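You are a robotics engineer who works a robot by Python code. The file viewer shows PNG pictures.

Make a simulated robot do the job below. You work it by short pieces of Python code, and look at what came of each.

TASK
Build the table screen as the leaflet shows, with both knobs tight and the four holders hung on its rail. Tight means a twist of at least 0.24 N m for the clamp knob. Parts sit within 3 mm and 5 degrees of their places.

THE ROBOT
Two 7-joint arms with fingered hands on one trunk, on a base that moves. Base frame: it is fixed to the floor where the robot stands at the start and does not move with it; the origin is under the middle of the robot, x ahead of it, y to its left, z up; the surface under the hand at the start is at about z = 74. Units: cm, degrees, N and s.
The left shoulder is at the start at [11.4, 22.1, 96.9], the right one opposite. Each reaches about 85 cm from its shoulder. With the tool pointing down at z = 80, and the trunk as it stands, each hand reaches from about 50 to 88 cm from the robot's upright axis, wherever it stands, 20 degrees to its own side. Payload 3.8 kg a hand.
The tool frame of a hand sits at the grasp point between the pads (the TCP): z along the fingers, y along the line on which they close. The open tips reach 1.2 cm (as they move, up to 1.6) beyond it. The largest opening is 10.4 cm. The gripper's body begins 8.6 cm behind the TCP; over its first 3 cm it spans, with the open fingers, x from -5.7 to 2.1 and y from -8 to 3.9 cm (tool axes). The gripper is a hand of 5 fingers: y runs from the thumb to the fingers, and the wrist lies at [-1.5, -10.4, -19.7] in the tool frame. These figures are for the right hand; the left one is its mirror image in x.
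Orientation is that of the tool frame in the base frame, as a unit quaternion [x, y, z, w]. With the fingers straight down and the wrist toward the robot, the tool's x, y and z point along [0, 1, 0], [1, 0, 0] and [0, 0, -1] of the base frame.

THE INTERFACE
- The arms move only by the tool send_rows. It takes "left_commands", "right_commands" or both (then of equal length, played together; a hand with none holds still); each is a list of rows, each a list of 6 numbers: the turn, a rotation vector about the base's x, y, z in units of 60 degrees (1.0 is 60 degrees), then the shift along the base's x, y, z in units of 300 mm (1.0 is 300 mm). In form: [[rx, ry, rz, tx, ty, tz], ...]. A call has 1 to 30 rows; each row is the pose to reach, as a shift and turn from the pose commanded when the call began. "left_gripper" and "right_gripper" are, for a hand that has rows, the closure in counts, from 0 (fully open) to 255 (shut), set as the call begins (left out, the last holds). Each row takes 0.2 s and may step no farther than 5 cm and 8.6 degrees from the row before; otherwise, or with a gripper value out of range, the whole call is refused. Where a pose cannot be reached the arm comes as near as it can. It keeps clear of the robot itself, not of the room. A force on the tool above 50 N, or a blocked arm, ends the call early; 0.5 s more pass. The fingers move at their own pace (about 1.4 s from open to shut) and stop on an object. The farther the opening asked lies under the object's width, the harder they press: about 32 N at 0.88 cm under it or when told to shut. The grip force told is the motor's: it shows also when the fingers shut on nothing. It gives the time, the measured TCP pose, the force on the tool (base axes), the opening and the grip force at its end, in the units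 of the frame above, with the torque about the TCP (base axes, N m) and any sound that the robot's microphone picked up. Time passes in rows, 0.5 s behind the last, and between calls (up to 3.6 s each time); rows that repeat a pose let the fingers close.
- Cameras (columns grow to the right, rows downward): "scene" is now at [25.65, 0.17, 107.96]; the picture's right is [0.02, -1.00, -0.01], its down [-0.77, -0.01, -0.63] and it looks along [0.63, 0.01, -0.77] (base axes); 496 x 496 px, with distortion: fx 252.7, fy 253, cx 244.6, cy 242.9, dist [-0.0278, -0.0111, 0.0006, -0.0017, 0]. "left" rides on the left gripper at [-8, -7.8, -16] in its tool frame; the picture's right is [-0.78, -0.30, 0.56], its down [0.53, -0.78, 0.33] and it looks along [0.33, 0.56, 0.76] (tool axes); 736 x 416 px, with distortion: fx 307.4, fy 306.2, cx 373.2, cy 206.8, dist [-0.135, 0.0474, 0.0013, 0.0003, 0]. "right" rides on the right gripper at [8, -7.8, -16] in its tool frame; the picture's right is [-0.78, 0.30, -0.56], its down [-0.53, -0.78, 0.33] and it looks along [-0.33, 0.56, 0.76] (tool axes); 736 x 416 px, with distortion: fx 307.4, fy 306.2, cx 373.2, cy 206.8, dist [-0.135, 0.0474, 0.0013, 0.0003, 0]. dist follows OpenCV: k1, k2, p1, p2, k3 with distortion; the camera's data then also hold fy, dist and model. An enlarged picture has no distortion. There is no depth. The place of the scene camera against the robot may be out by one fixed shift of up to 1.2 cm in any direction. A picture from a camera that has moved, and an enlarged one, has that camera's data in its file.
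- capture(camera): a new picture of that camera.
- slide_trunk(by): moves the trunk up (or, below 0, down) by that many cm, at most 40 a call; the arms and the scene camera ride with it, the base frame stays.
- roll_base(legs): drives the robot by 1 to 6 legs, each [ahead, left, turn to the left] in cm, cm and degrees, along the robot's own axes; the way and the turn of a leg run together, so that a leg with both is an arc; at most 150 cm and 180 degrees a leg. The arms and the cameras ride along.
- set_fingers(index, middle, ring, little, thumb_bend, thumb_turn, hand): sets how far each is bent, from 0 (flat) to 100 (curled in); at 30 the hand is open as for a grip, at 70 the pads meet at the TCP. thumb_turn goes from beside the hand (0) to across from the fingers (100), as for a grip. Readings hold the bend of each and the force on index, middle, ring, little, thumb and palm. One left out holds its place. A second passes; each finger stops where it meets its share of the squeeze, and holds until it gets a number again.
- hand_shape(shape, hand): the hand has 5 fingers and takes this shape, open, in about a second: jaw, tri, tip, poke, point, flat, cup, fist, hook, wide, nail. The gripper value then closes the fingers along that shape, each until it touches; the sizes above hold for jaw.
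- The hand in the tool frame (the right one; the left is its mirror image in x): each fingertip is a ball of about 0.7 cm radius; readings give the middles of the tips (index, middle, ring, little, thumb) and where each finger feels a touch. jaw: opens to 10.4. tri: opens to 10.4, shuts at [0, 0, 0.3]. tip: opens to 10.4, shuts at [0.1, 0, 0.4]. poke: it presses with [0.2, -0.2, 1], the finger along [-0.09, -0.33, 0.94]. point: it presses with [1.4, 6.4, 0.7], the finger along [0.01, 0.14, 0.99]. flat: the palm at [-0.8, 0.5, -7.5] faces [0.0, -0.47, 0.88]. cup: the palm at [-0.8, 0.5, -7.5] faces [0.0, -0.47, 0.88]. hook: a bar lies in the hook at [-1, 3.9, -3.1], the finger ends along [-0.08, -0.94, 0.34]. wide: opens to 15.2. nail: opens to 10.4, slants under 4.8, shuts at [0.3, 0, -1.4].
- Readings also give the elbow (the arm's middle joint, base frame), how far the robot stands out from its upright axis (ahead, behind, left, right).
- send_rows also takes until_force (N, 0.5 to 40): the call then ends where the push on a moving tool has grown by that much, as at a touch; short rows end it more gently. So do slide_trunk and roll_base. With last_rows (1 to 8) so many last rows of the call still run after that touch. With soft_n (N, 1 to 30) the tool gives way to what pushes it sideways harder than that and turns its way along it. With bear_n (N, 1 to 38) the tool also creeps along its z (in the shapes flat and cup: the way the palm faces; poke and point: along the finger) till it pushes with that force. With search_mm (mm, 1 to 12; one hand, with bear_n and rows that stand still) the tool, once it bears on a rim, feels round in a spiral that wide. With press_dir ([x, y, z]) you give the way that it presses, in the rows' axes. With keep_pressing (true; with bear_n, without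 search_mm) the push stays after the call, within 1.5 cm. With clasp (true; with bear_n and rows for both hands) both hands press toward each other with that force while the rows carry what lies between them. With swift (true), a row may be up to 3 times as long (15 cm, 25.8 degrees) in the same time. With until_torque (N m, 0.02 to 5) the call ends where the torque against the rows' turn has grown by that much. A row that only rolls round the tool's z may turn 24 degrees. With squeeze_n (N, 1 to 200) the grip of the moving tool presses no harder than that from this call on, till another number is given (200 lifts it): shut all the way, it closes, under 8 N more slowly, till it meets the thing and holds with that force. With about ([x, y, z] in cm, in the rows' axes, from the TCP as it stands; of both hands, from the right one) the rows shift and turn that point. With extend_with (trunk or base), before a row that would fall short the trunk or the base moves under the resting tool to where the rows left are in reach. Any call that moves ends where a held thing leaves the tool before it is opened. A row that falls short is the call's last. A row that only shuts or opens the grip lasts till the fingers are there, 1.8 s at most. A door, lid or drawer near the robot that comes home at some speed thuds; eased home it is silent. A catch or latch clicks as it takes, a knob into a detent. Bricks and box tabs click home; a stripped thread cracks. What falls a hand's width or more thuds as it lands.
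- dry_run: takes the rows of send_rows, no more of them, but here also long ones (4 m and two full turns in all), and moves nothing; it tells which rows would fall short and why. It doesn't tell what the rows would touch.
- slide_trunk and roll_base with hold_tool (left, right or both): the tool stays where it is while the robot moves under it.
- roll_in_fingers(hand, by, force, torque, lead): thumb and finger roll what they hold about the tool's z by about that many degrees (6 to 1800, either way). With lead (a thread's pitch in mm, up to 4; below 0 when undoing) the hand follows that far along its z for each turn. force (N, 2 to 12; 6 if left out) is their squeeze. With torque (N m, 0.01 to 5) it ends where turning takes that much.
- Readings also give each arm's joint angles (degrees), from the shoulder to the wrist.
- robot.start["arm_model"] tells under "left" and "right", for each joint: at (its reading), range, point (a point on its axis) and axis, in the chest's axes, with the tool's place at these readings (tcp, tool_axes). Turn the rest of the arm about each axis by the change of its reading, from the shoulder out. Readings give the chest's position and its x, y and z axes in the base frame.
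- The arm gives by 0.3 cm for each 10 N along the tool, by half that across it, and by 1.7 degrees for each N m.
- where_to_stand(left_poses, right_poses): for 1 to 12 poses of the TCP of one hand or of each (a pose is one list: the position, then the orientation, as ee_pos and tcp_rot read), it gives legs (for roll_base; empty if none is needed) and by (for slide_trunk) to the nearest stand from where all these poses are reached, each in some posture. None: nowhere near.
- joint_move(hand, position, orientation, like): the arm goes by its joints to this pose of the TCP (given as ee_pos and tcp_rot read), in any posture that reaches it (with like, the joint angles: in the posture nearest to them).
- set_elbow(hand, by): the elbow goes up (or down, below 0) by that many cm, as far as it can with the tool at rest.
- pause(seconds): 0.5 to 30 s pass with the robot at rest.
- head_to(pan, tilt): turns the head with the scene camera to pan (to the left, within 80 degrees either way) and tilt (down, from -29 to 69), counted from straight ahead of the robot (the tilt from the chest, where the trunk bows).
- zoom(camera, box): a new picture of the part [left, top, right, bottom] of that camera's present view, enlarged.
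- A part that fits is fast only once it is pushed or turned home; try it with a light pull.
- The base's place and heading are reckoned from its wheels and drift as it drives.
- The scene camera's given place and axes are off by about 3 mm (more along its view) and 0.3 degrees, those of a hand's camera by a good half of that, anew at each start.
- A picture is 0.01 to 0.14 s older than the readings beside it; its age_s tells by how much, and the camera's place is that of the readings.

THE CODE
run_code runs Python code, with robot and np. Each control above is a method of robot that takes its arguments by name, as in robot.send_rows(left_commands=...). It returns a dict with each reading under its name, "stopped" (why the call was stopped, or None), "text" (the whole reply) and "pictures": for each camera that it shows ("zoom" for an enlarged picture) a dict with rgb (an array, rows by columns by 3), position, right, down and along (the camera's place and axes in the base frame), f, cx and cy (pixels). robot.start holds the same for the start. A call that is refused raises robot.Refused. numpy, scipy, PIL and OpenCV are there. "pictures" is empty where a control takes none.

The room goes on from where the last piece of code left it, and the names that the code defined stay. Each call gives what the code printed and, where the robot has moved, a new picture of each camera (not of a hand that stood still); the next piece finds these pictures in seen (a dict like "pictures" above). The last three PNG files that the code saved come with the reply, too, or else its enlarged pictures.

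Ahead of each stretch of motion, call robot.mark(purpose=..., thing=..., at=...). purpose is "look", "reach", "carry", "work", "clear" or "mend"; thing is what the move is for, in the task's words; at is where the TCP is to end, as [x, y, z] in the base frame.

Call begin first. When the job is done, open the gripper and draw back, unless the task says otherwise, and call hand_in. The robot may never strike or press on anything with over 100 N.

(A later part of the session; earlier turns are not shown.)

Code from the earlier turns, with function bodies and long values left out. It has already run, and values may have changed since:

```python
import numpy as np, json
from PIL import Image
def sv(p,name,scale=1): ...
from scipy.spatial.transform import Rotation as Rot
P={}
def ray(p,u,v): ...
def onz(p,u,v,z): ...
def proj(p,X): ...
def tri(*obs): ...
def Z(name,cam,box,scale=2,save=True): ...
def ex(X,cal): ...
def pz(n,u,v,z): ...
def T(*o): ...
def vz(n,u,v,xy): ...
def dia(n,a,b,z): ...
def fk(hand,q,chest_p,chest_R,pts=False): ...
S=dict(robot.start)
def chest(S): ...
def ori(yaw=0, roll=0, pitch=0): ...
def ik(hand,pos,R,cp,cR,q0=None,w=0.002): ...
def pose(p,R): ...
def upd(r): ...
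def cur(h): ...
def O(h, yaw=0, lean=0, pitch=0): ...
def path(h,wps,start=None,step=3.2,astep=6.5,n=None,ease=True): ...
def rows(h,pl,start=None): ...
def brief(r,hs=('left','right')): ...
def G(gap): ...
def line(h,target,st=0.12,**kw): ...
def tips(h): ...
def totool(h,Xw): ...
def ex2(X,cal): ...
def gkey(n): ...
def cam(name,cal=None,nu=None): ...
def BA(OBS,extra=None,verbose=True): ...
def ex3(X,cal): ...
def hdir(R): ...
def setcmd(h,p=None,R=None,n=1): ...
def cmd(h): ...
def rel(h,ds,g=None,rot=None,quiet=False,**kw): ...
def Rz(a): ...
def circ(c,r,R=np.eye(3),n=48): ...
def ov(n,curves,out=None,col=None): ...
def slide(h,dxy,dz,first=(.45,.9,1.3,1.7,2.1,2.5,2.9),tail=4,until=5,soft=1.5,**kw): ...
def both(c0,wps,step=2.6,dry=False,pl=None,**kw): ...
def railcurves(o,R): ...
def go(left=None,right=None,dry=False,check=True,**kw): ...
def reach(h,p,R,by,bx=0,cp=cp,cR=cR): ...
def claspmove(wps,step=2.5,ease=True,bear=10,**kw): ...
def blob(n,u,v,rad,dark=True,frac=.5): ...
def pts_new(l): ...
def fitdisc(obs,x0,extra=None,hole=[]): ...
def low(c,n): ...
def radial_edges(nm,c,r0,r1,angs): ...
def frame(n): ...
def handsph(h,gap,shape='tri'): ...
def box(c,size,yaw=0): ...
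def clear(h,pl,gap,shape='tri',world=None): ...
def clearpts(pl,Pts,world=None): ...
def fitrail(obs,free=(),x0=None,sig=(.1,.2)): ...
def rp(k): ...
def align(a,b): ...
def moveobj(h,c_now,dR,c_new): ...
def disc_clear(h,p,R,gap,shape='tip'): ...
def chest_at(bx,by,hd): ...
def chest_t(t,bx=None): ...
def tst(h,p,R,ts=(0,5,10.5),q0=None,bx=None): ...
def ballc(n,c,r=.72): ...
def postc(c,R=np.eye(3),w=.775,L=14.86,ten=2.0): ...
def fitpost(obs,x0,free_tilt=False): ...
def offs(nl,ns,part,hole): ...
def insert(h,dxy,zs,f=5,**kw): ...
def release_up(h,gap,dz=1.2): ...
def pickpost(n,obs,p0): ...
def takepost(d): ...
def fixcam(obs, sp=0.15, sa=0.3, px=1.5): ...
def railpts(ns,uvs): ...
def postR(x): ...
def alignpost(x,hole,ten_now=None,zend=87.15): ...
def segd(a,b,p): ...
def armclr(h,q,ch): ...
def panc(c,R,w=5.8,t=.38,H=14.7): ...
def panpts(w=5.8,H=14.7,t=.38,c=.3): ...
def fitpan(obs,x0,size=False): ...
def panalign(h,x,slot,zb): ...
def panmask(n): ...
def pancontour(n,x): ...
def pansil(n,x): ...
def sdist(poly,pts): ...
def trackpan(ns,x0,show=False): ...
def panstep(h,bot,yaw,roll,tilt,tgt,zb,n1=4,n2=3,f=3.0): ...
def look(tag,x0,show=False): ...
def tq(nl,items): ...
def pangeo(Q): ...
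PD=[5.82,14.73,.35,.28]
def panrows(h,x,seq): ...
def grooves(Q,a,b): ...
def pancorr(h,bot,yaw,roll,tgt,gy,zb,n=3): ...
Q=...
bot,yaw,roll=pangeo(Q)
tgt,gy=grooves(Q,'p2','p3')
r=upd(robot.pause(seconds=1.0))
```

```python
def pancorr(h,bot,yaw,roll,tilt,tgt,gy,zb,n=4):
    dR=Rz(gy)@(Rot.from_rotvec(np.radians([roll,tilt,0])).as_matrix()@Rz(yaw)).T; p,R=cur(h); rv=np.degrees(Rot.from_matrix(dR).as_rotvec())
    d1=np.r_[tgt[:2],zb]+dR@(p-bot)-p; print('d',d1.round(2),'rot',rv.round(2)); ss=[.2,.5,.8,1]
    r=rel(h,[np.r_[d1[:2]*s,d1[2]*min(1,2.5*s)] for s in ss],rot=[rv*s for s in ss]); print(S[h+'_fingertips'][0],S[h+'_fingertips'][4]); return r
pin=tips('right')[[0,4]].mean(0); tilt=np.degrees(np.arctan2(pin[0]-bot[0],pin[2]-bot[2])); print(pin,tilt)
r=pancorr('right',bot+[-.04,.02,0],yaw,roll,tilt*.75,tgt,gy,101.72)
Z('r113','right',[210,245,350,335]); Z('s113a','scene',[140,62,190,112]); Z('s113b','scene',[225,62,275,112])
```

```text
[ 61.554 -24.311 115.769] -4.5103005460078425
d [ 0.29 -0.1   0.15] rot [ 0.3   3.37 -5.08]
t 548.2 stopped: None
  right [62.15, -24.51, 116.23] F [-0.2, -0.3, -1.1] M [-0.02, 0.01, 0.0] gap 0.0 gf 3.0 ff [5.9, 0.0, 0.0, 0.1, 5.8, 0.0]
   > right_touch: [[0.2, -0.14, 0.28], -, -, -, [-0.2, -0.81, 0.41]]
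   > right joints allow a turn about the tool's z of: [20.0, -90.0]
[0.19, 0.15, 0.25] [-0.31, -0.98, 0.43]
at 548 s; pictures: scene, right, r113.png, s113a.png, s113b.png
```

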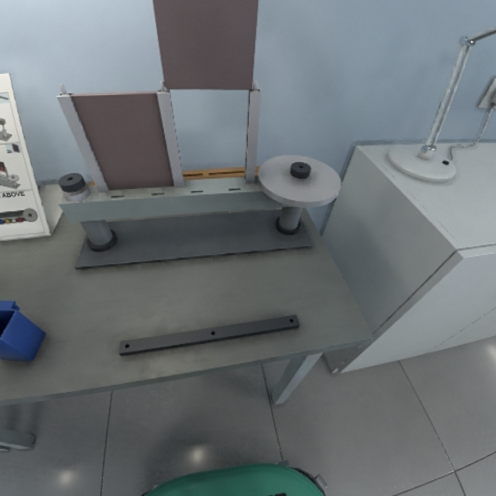

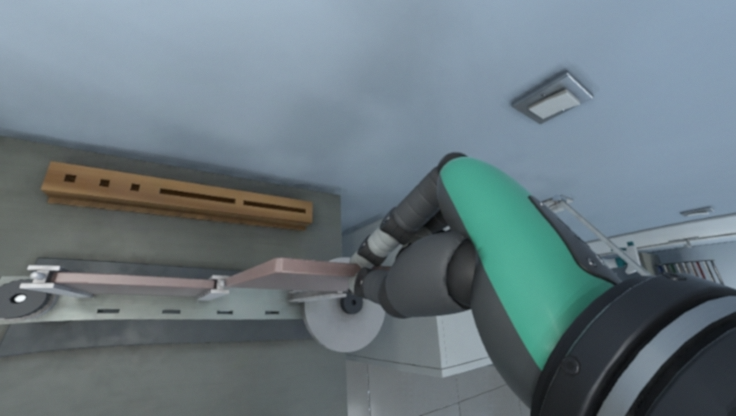

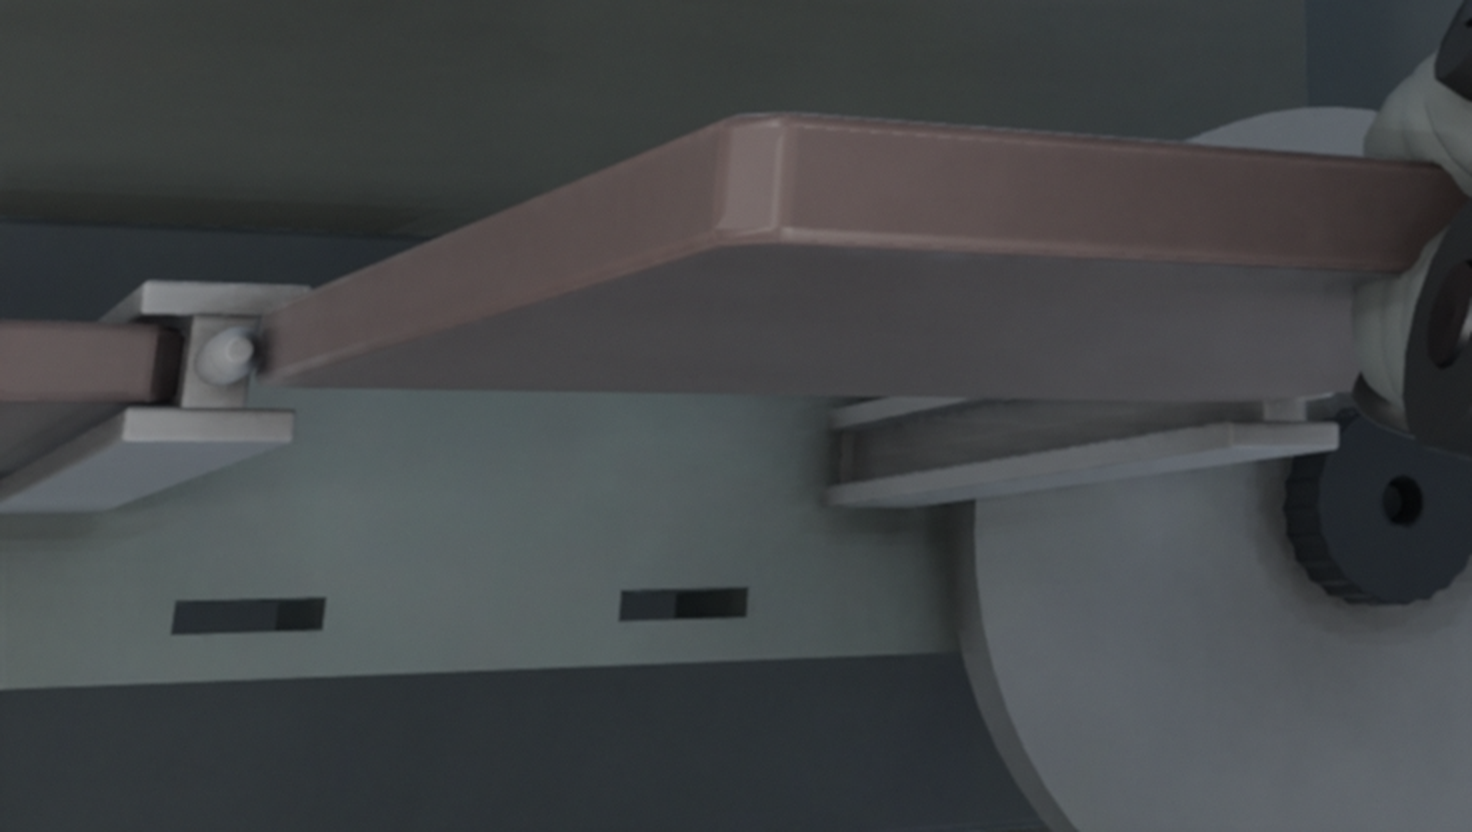

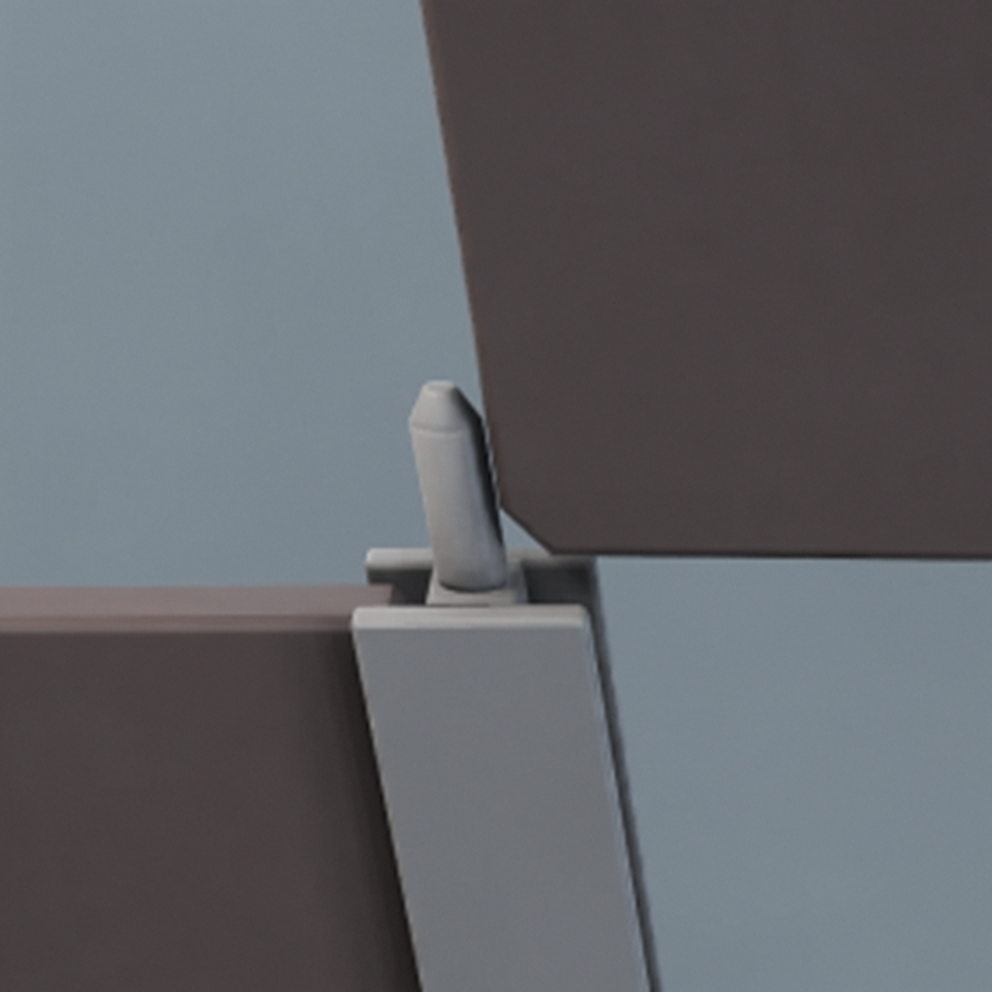

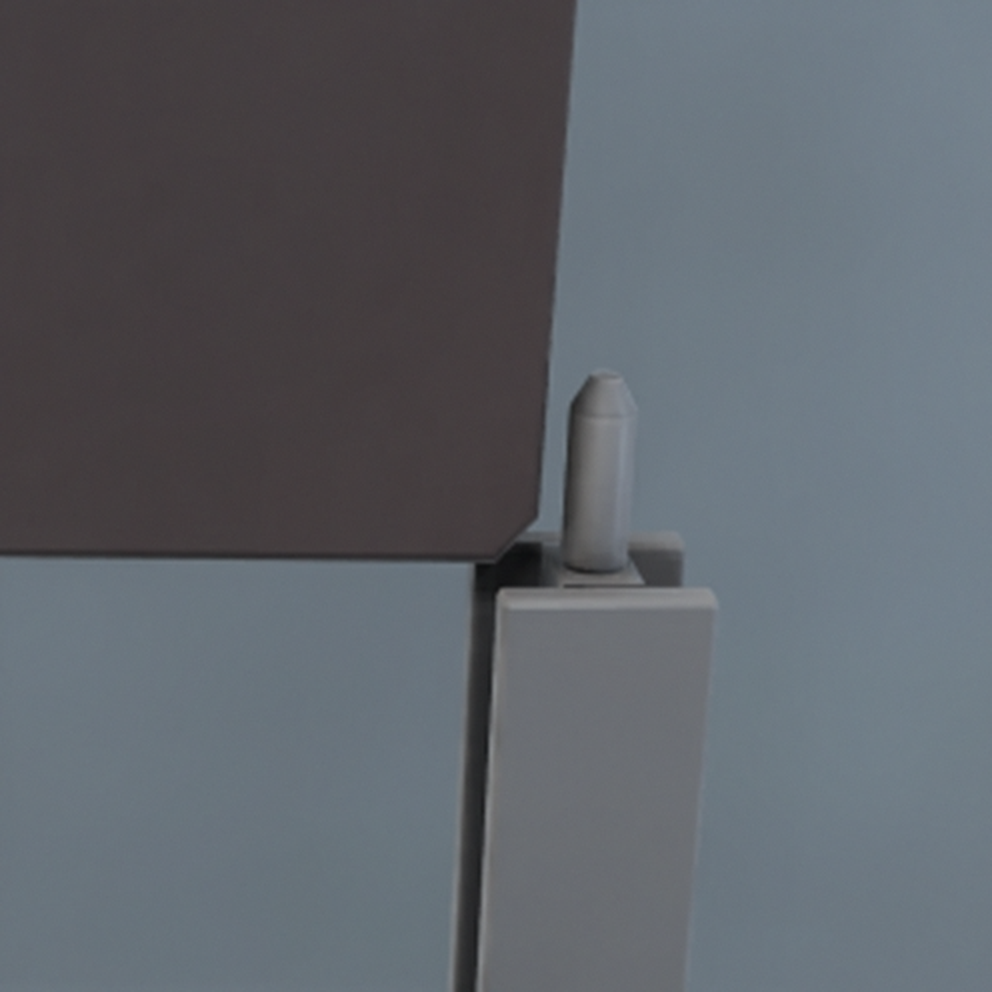

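```python
import inspect
Q=tq('r113',(('p2FL',(124,440),'s113a',(353,628)),('p2FR',(291,441),'s113a',(585,627)),('p3FL',(1231,445),'s113b',(498,609)),('p3FR',(1337,448),'s113b',(717,609)),('BLb',(257,381),'s113a',(502,508)),('BLa',(279,386),'s113a',(553,553)),('BRa',(1262,401),'s113b',(496,562)),('BRb',(1288,398),'s113b',(538,517))))
bot,yaw,roll=pangeo(Q); tgt,gy=grooves(Q,'p2','p3'); print(tgt, tgt-bot)
print(cur('right')[0], cmd('right')[0])
for n in ('r113','s113a','s113b'): Image.fromarray(P[n]['rgb']).save(n+'.png')
```

```text
p2FL [ 60.9  -17.45 101.54] [0.01, 0.01]
p2FR [ 60.96 -19.01 101.53] [0.0, 0.0]
p3FL [ 61.41 -29.89 101.56] [0.05, 0.05]
p3FR [ 61.45 -31.46 101.55] [0.02, 0.02]
BLb [ 61.49 -18.5  102.11] [0.0, 0.0]
BLa [ 61.48 -18.78 101.83] [0.02, 0.02]
BRa [ 61.94 -30.05 101.76] [0.18, 0.18]
BRb [ 61.97 -30.31 102.03] [0.14, 0.14]
yaw 2.36 roll 0.37 bot [ 62.06 -24.39 101.8 ]
grooves [ 61.7  -18.2  101.53] [ 62.2  -30.64 101.55] yaw 2.31 span 12.46
[ 61.947 -24.42  101.543] [-0.114 -0.026 -0.253]
[ 62.15 -24.51 116.23] [ 62.095 -24.398 116.211]
at 548 s; pictures: r113.png, s113a.png, s113b.png
```

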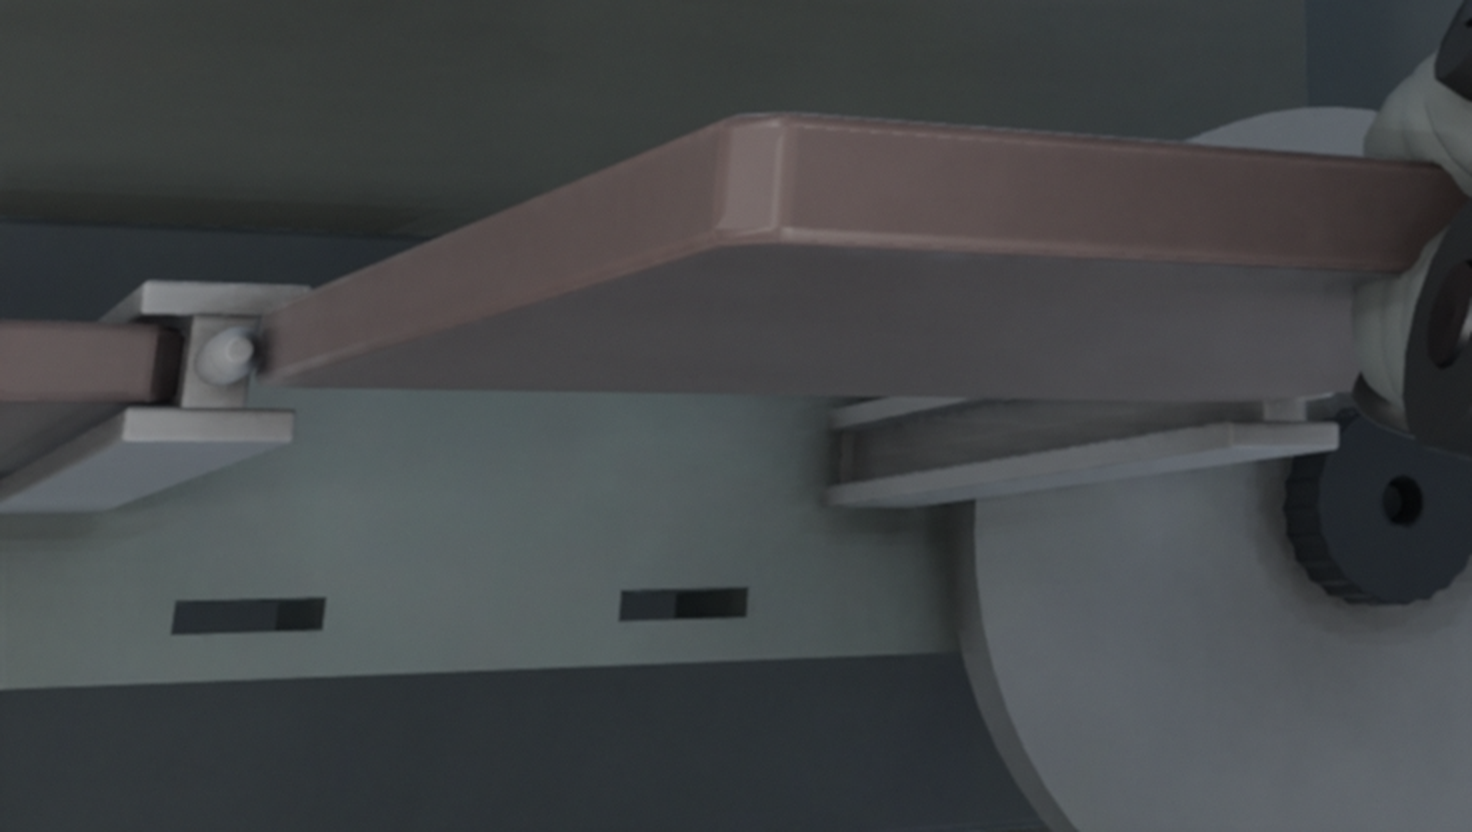

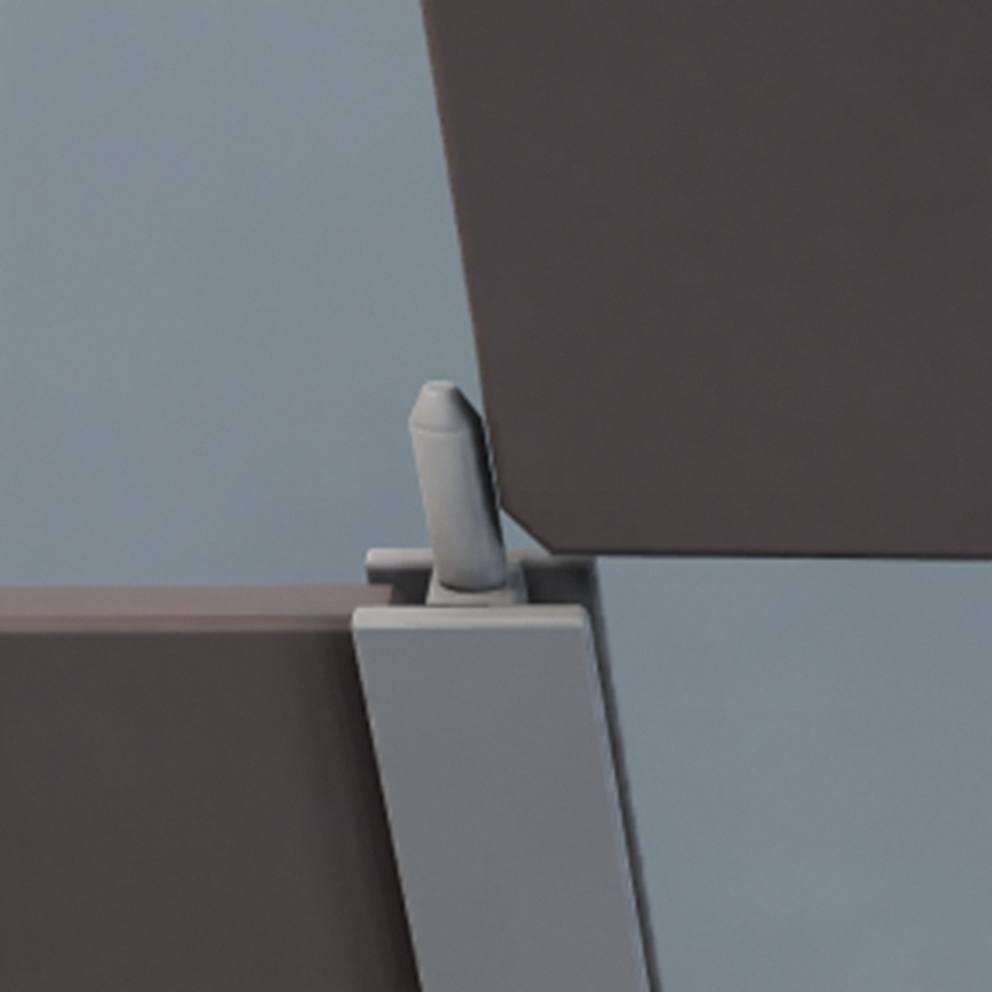

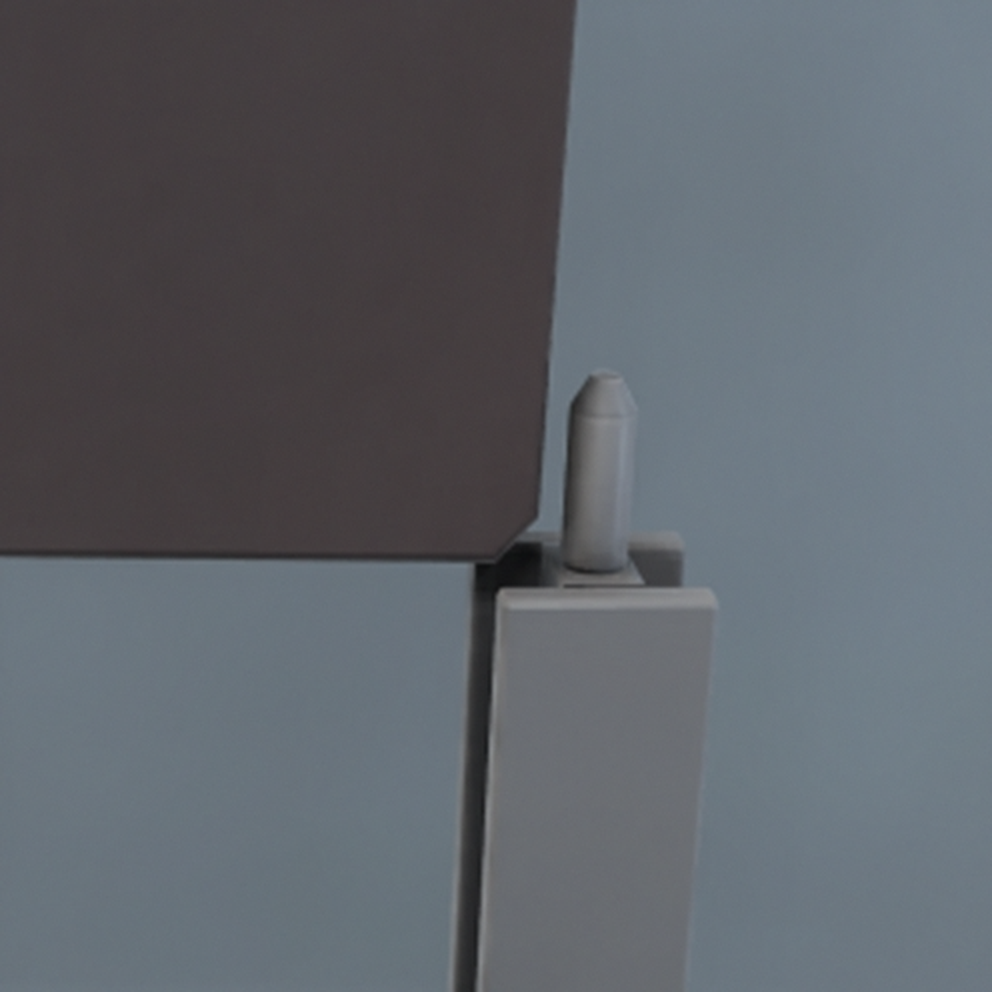

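```python
robot.mark(purpose='carry',thing='right panel',at=[62.0,-24.5,114.2])
r=rel('right',[[-.08,-.03,0],[-.13,-.05,-.15],[-.13,-.05,-.45],[-.13,-.05,-.8],[-.13,-.05,-1.3],[-.13,-.05,-2.0]],until_force=2.8)
print(S['right_fingertips'][0],S['right_fingertips'][4])
def zbox(camn,X,hw,hh=None):
    c=robot.capture(camera=camn)['pictures'][camn]
    return c
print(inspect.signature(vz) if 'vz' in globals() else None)
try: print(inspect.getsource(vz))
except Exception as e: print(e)
```

```text
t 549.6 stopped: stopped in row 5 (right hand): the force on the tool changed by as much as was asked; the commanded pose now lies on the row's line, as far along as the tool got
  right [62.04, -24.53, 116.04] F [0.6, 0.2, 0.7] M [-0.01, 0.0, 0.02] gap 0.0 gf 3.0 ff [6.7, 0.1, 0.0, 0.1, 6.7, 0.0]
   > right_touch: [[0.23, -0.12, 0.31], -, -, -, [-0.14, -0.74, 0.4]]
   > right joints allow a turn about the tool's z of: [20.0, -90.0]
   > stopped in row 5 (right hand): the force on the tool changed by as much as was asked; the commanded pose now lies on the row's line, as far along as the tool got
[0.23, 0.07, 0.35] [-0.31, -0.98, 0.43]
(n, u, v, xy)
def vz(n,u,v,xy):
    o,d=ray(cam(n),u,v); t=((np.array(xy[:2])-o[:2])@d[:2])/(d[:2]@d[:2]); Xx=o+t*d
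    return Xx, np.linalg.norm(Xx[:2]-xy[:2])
at 550 s; pictures: scene
```

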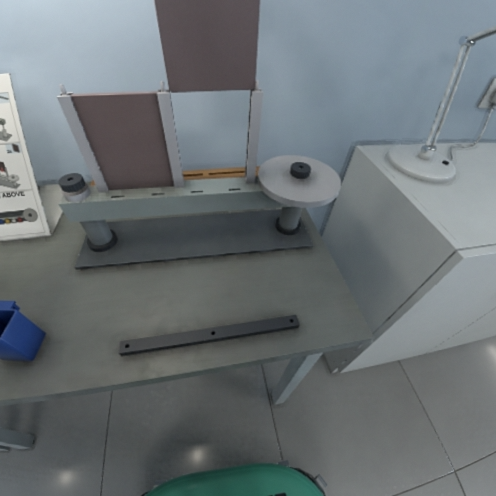

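```python
def boxat(camn,X,hw,hh=None):
    c=seen[camn] if camn in seen else robot.capture(camera=camn)['pictures'][camn]
    uv=proj(c,np.array(X,float)); uv=np.array(uv).ravel()
    hh=hh or hw
    return [uv[0]-hw,uv[1]-hh,uv[0]+hw,uv[1]+hh]
for n in ('s113a','s113b','r113'):
    q=P[n]; print(n,q['f'],q['cx'],q['cy'],q['rgb'].shape, q['position'],q['along'])
print(boxat('scene',[61.3,-18.3,102],16),boxat('scene',[61.9,-30.5,102],16))
```

```text
s113a 4700.0 2003.3 3450.1 (992, 992, 3) [ 23.1  -23.46 113.45] [ 0.667 -0.108 -0.738]
s113b 4770.6 387.7 3482.9 (992, 992, 3) [ 23.1  -23.46 113.45] [ 0.667 -0.108 -0.738]
r113 2618.0 1571.3 -327.1 (832, 1472, 3) [ 58.69 -13.85 132.29] [ 0.36  -0.528 -0.769]
[np.float64(154.11940379330105), np.float64(76.57068193044904), np.float64(186.11940379330105), np.float64(108.57068193044904)] [np.float64(243.25201434363794), np.float64(75.66048478462363), np.float64(275.25201434363794), np.float64(107.66048478462363)]
at 550 s; pictures: none, as the robot has not moved
```

```python
def capb(camn,X,hw,hh=None):
    c=robot.capture(camera=camn)['pictures'][camn]
    uv=proj(c,np.array(X,float)).ravel(); hh=hh or hw
    H,W=np.asarray(c['rgb']).shape[:2]
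    u=min(max(uv[0],hw),W-hw); v=min(max(uv[1],hh),H-hh)
    return [round(u-hw),round(v-hh),round(u+hw),round(v+hh)]
def ZA(name,X,hw,hh=None,save=True):
    camn={'s':'scene','l':'left','r':'right'}[name[0]]
    b=capb(camn,X,hw,hh); q=Z(name,camn,b,save=save); return b
print(ZA('r114',[61.9,-23.5,102],92,52)); ZA('s114a',[61.3,-18.3,102],16); ZA('s114b',[61.9,-30.5,102],16)
```

```text
[189, 234, 373, 338]
at 550 s; pictures: r114.png, s114a.png, s114b.png
```

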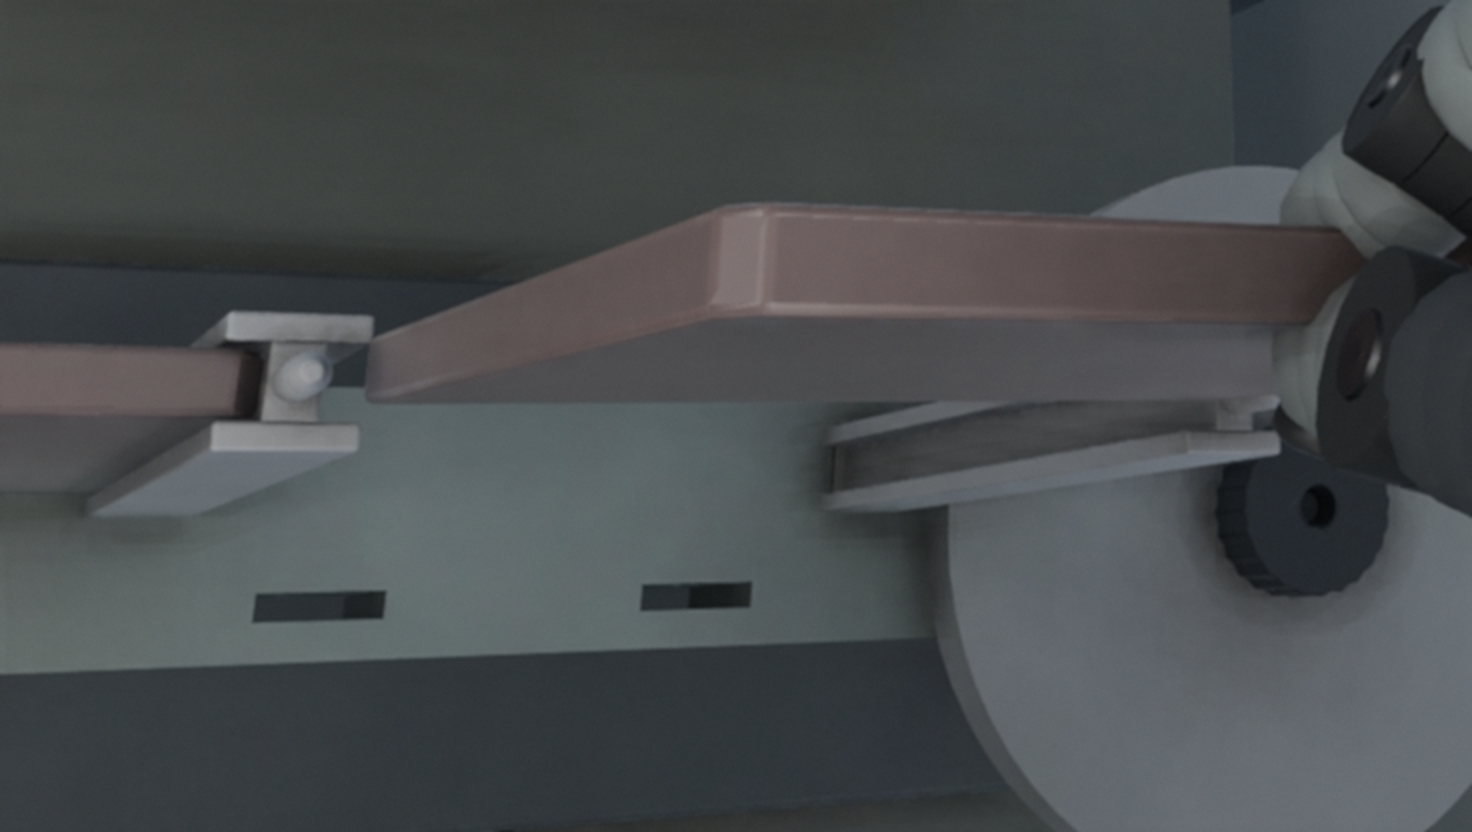

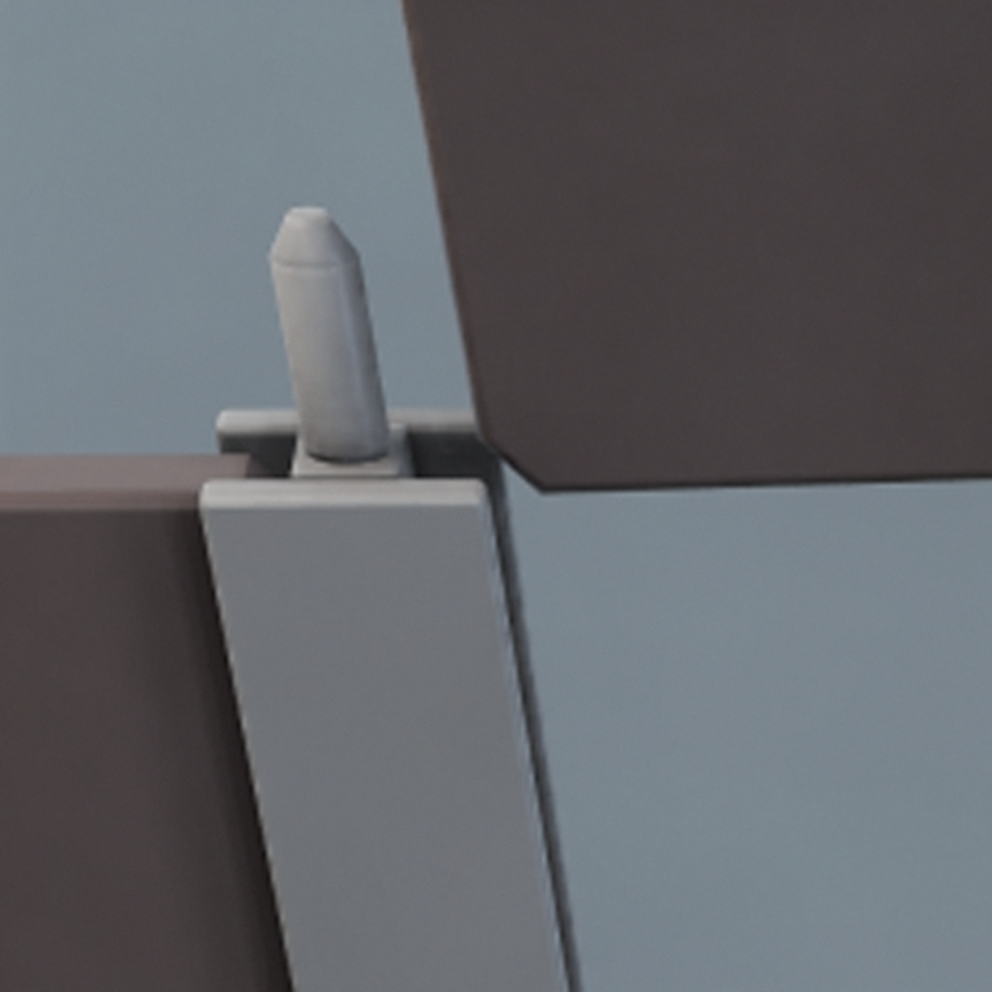

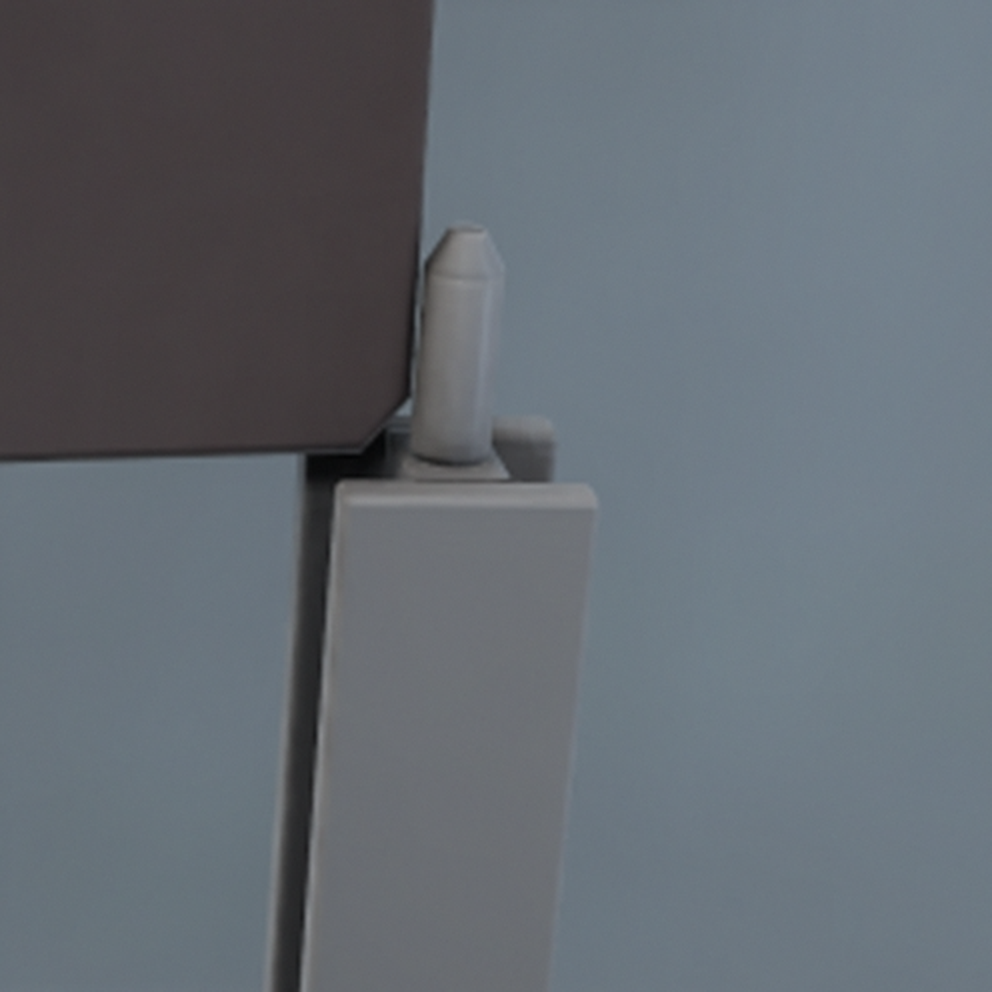

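```python
Q=tq('r114',(('p2FL',(211,446),'s114a',(202,506)),('p2FR',(358,448),'s114a',(485,505)),('p3FL',(1186,451),'s114b',(337,507)),('p3FR',(1279,453),'s114b',(598,507)),('p2BL',(228,313),'s114a',(218,414)),('p3BR',(1277,396),'s114b',(553,421)),('BLb',(366,397),'s114a',(484,443)),('BLa',(385,402),'s114a',(543,491))))
for k,uv in (('BRa',(360,451)),('BRb',(408,398))):
    print(k, vz('s114b',*uv,[61.97,-30.4]))
print(PD)
ZA('r114b',[62.2,-30.6,101.6],25,14)
```

```text
p2FL [ 60.9  -17.43 101.54] [0.01, 0.01]
p2FR [ 60.96 -19.   101.54] [0.02, 0.02]
p3FL [ 61.47 -30.12 101.55] [0.01, 0.01]
p3FR [ 61.53 -31.71 101.54] [0.01, 0.01]
p2BL [ 62.42 -17.34 101.57] [0.02, 0.02]
p3BR [ 62.33 -31.53 101.77] [0.02, 0.02]
BLb [ 61.54 -18.97 101.68] [0.02, 0.02]
BLa [ 61.52 -19.25 101.44] [0.04, 0.04]
BRa (array([ 61.984, -30.313, 101.705]), np.float64(0.08855767099740522))
BRb (array([ 61.941, -30.579, 102.004]), np.float64(0.1817744842427152))
[5.82, 14.73, 0.35, 0.28]
at 550 s; pictures: r114b.png
```

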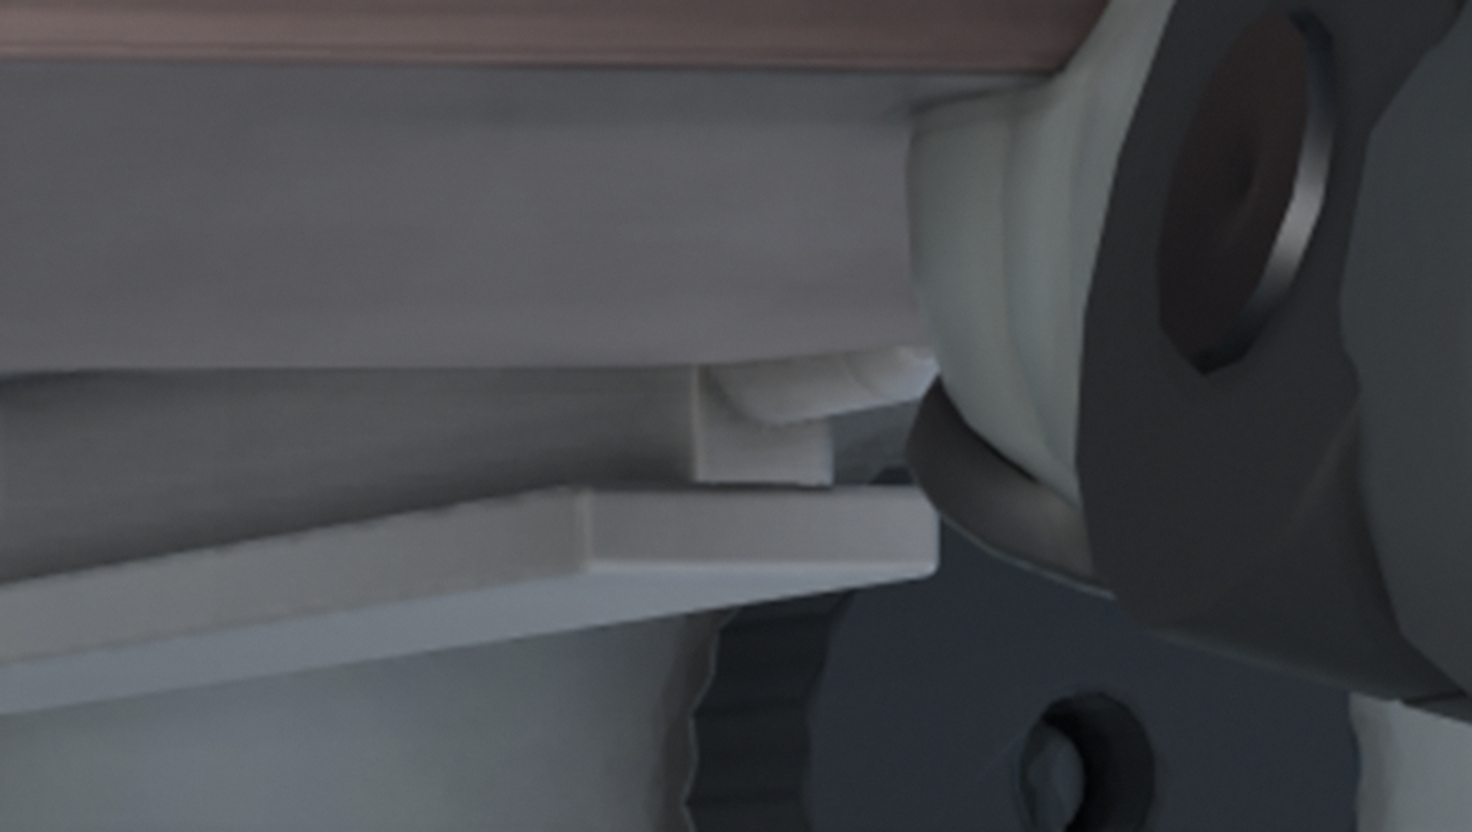

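```python
print(panpts(*PD))
print(pz('r114b',700,363,101.62),pz('r114b',590,570,101.55),pz('r114b',590,490,101.55),pz('r114b',697,481,101.55),pz('r114b',830,484,101.55))
print(pz('r114',385,402,101.44),pz('r114',800,402,101.53),pz('r114',1200,401,101.62))
```

```text
{'TLa': array([-0.35,  5.54,  0.  ]), 'TLb': array([-0.35,  5.82, -0.28]), 'TRa': array([-0.35, -5.54,  0.  ]), 'TRb': array([-0.35, -5.82, -0.28]), 'BLa': array([ -0.35,   5.54, -14.73]), 'BLb': array([ -0.35,   5.82, -14.45]), 'BRa': array([ -0.35,  -5.54, -14.73]), 'BRb': array([ -0.35,  -5.82, -14.45]), 'kTLa': array([0.35, 5.54, 0.  ]), 'kTLb': array([ 0.35,  5.82, -0.28]), 'kTRa': array([ 0.35, -5.54,  0.  ]), 'kTRb': array([ 0.35, -5.82, -0.28]), 'kBLa': array([  0.35,   5.54, -14.73]), 'kBLb': array([  0.35,   5.82, -14.45]), 'kBRa': array([  0.35,  -5.54, -14.73]), 'kBRb': array([  0.35,  -5.82, -14.45])}
[ 62.238 -30.593 101.62 ] [ 61.454 -30.191 101.55 ] [ 61.747 -30.177 101.55 ] [ 61.806 -30.637 101.55 ] [ 61.826 -31.222 101.55 ]
[ 61.517 -19.213 101.44 ] [ 61.821 -24.31  101.53 ] [ 62.192 -30.286 101.62 ]
at 550 s; pictures: none, as the robot has not moved
```

```python
obs=[('r114','TLa',(765,316)),('r114','TLb',(711,308)),('r114','kTLa',(770,204)),('r114','BLb',(366,397)),('r114','BLa',(385,402)),('s114a','BLb',(484,443)),('s114a','BLa',(543,491)),('s114b','BRa',(360,451)),('s114b','BRb',(408,398)),('r114','BRa',(1205,401))]
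x,res=fitpan(obs,[62,-24.5,116.3,3,-1,0]); print(x.round(2),res)
Rp=postR(x); print('bot',(x[:3]+Rp@[0,0,-PD[1]]).round(2))
M=panpts(*PD)
for k in ('BLa','BRa','BLb','BRb'): print(k,(x[:3]+Rp@M[k]).round(2))
print(cur('right')[0])
```

```text
[ 61.53 -24.58 116.27   3.57  -0.81  -2.68   5.82  14.73   0.35   0.28] [-2.3 -7.2 -0.1  3.  -1.   4.2  4.2  3.7  6.4 -0.3  0.3 -3.5 -0.1  0.2
 -1.3  1.2 -1.4  1.7 -1.3 -1.1]
bot [ 62.22 -24.79 101.56]
BLa [ 61.53 -19.28 101.45]
BRa [ 62.21 -30.34 101.63]
BLb [ 61.49 -19.   101.72]
BRb [ 62.21 -30.62 101.92]
[ 62.04 -24.53 116.04]
at 550 s; pictures: none, as the robot has not moved
```

```python
robot.mark(purpose='mend',thing='right panel',at=[62.4,-24.4,116.3])
ds,rs=panrows('right',x,[((62.2,-24.77,101.78),3.55,-.8,-2.6),((62.12,-24.68,101.88),3.2,-.5,-1.8),((62.02,-24.56,101.88),2.8,-.2,-.9),((61.95,-24.48,101.82),2.5,0,-.3)])
print(np.round(ds,2),np.round(rs,2))
r=rel('right',ds,rot=rs)
print(S['right_fingertips'][0],S['right_fingertips'][4])
ZA('r115',[61.9,-23.5,102],92,52); ZA('s115a',[61.3,-18.3,102],16); ZA('s115b',[61.9,-30.5,102],16)
```

```text
[[0.   0.02 0.22]
 [0.13 0.03 0.33]
 [0.25 0.07 0.32]
 [0.34 0.1  0.26]] [[ 0.01  0.08 -0.02]
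 [ 0.32  0.88 -0.37]
 [ 0.63  1.77 -0.76]
 [ 0.83  2.37 -1.06]]
t 550.6 stopped: None
  right [62.31, -24.44, 116.29] F [-0.3, 0.7, 0.0] M [0.0, 0.0, -0.02] gap 0.0 gf 2.3 ff [5.9, 0.1, 0.0, 0.1, 5.8, 0.0]
   > right_touch: [[0.21, -0.11, 0.22], -, -, -, [-0.18, -0.76, 0.36]]
   > right joints allow a turn about the tool's z of: [10.0, -90.0]
[0.23, 0.07, 0.35] [-0.31, -0.98, 0.43]
at 551 s; pictures: scene, r115.png, s115a.png, s115b.png
```

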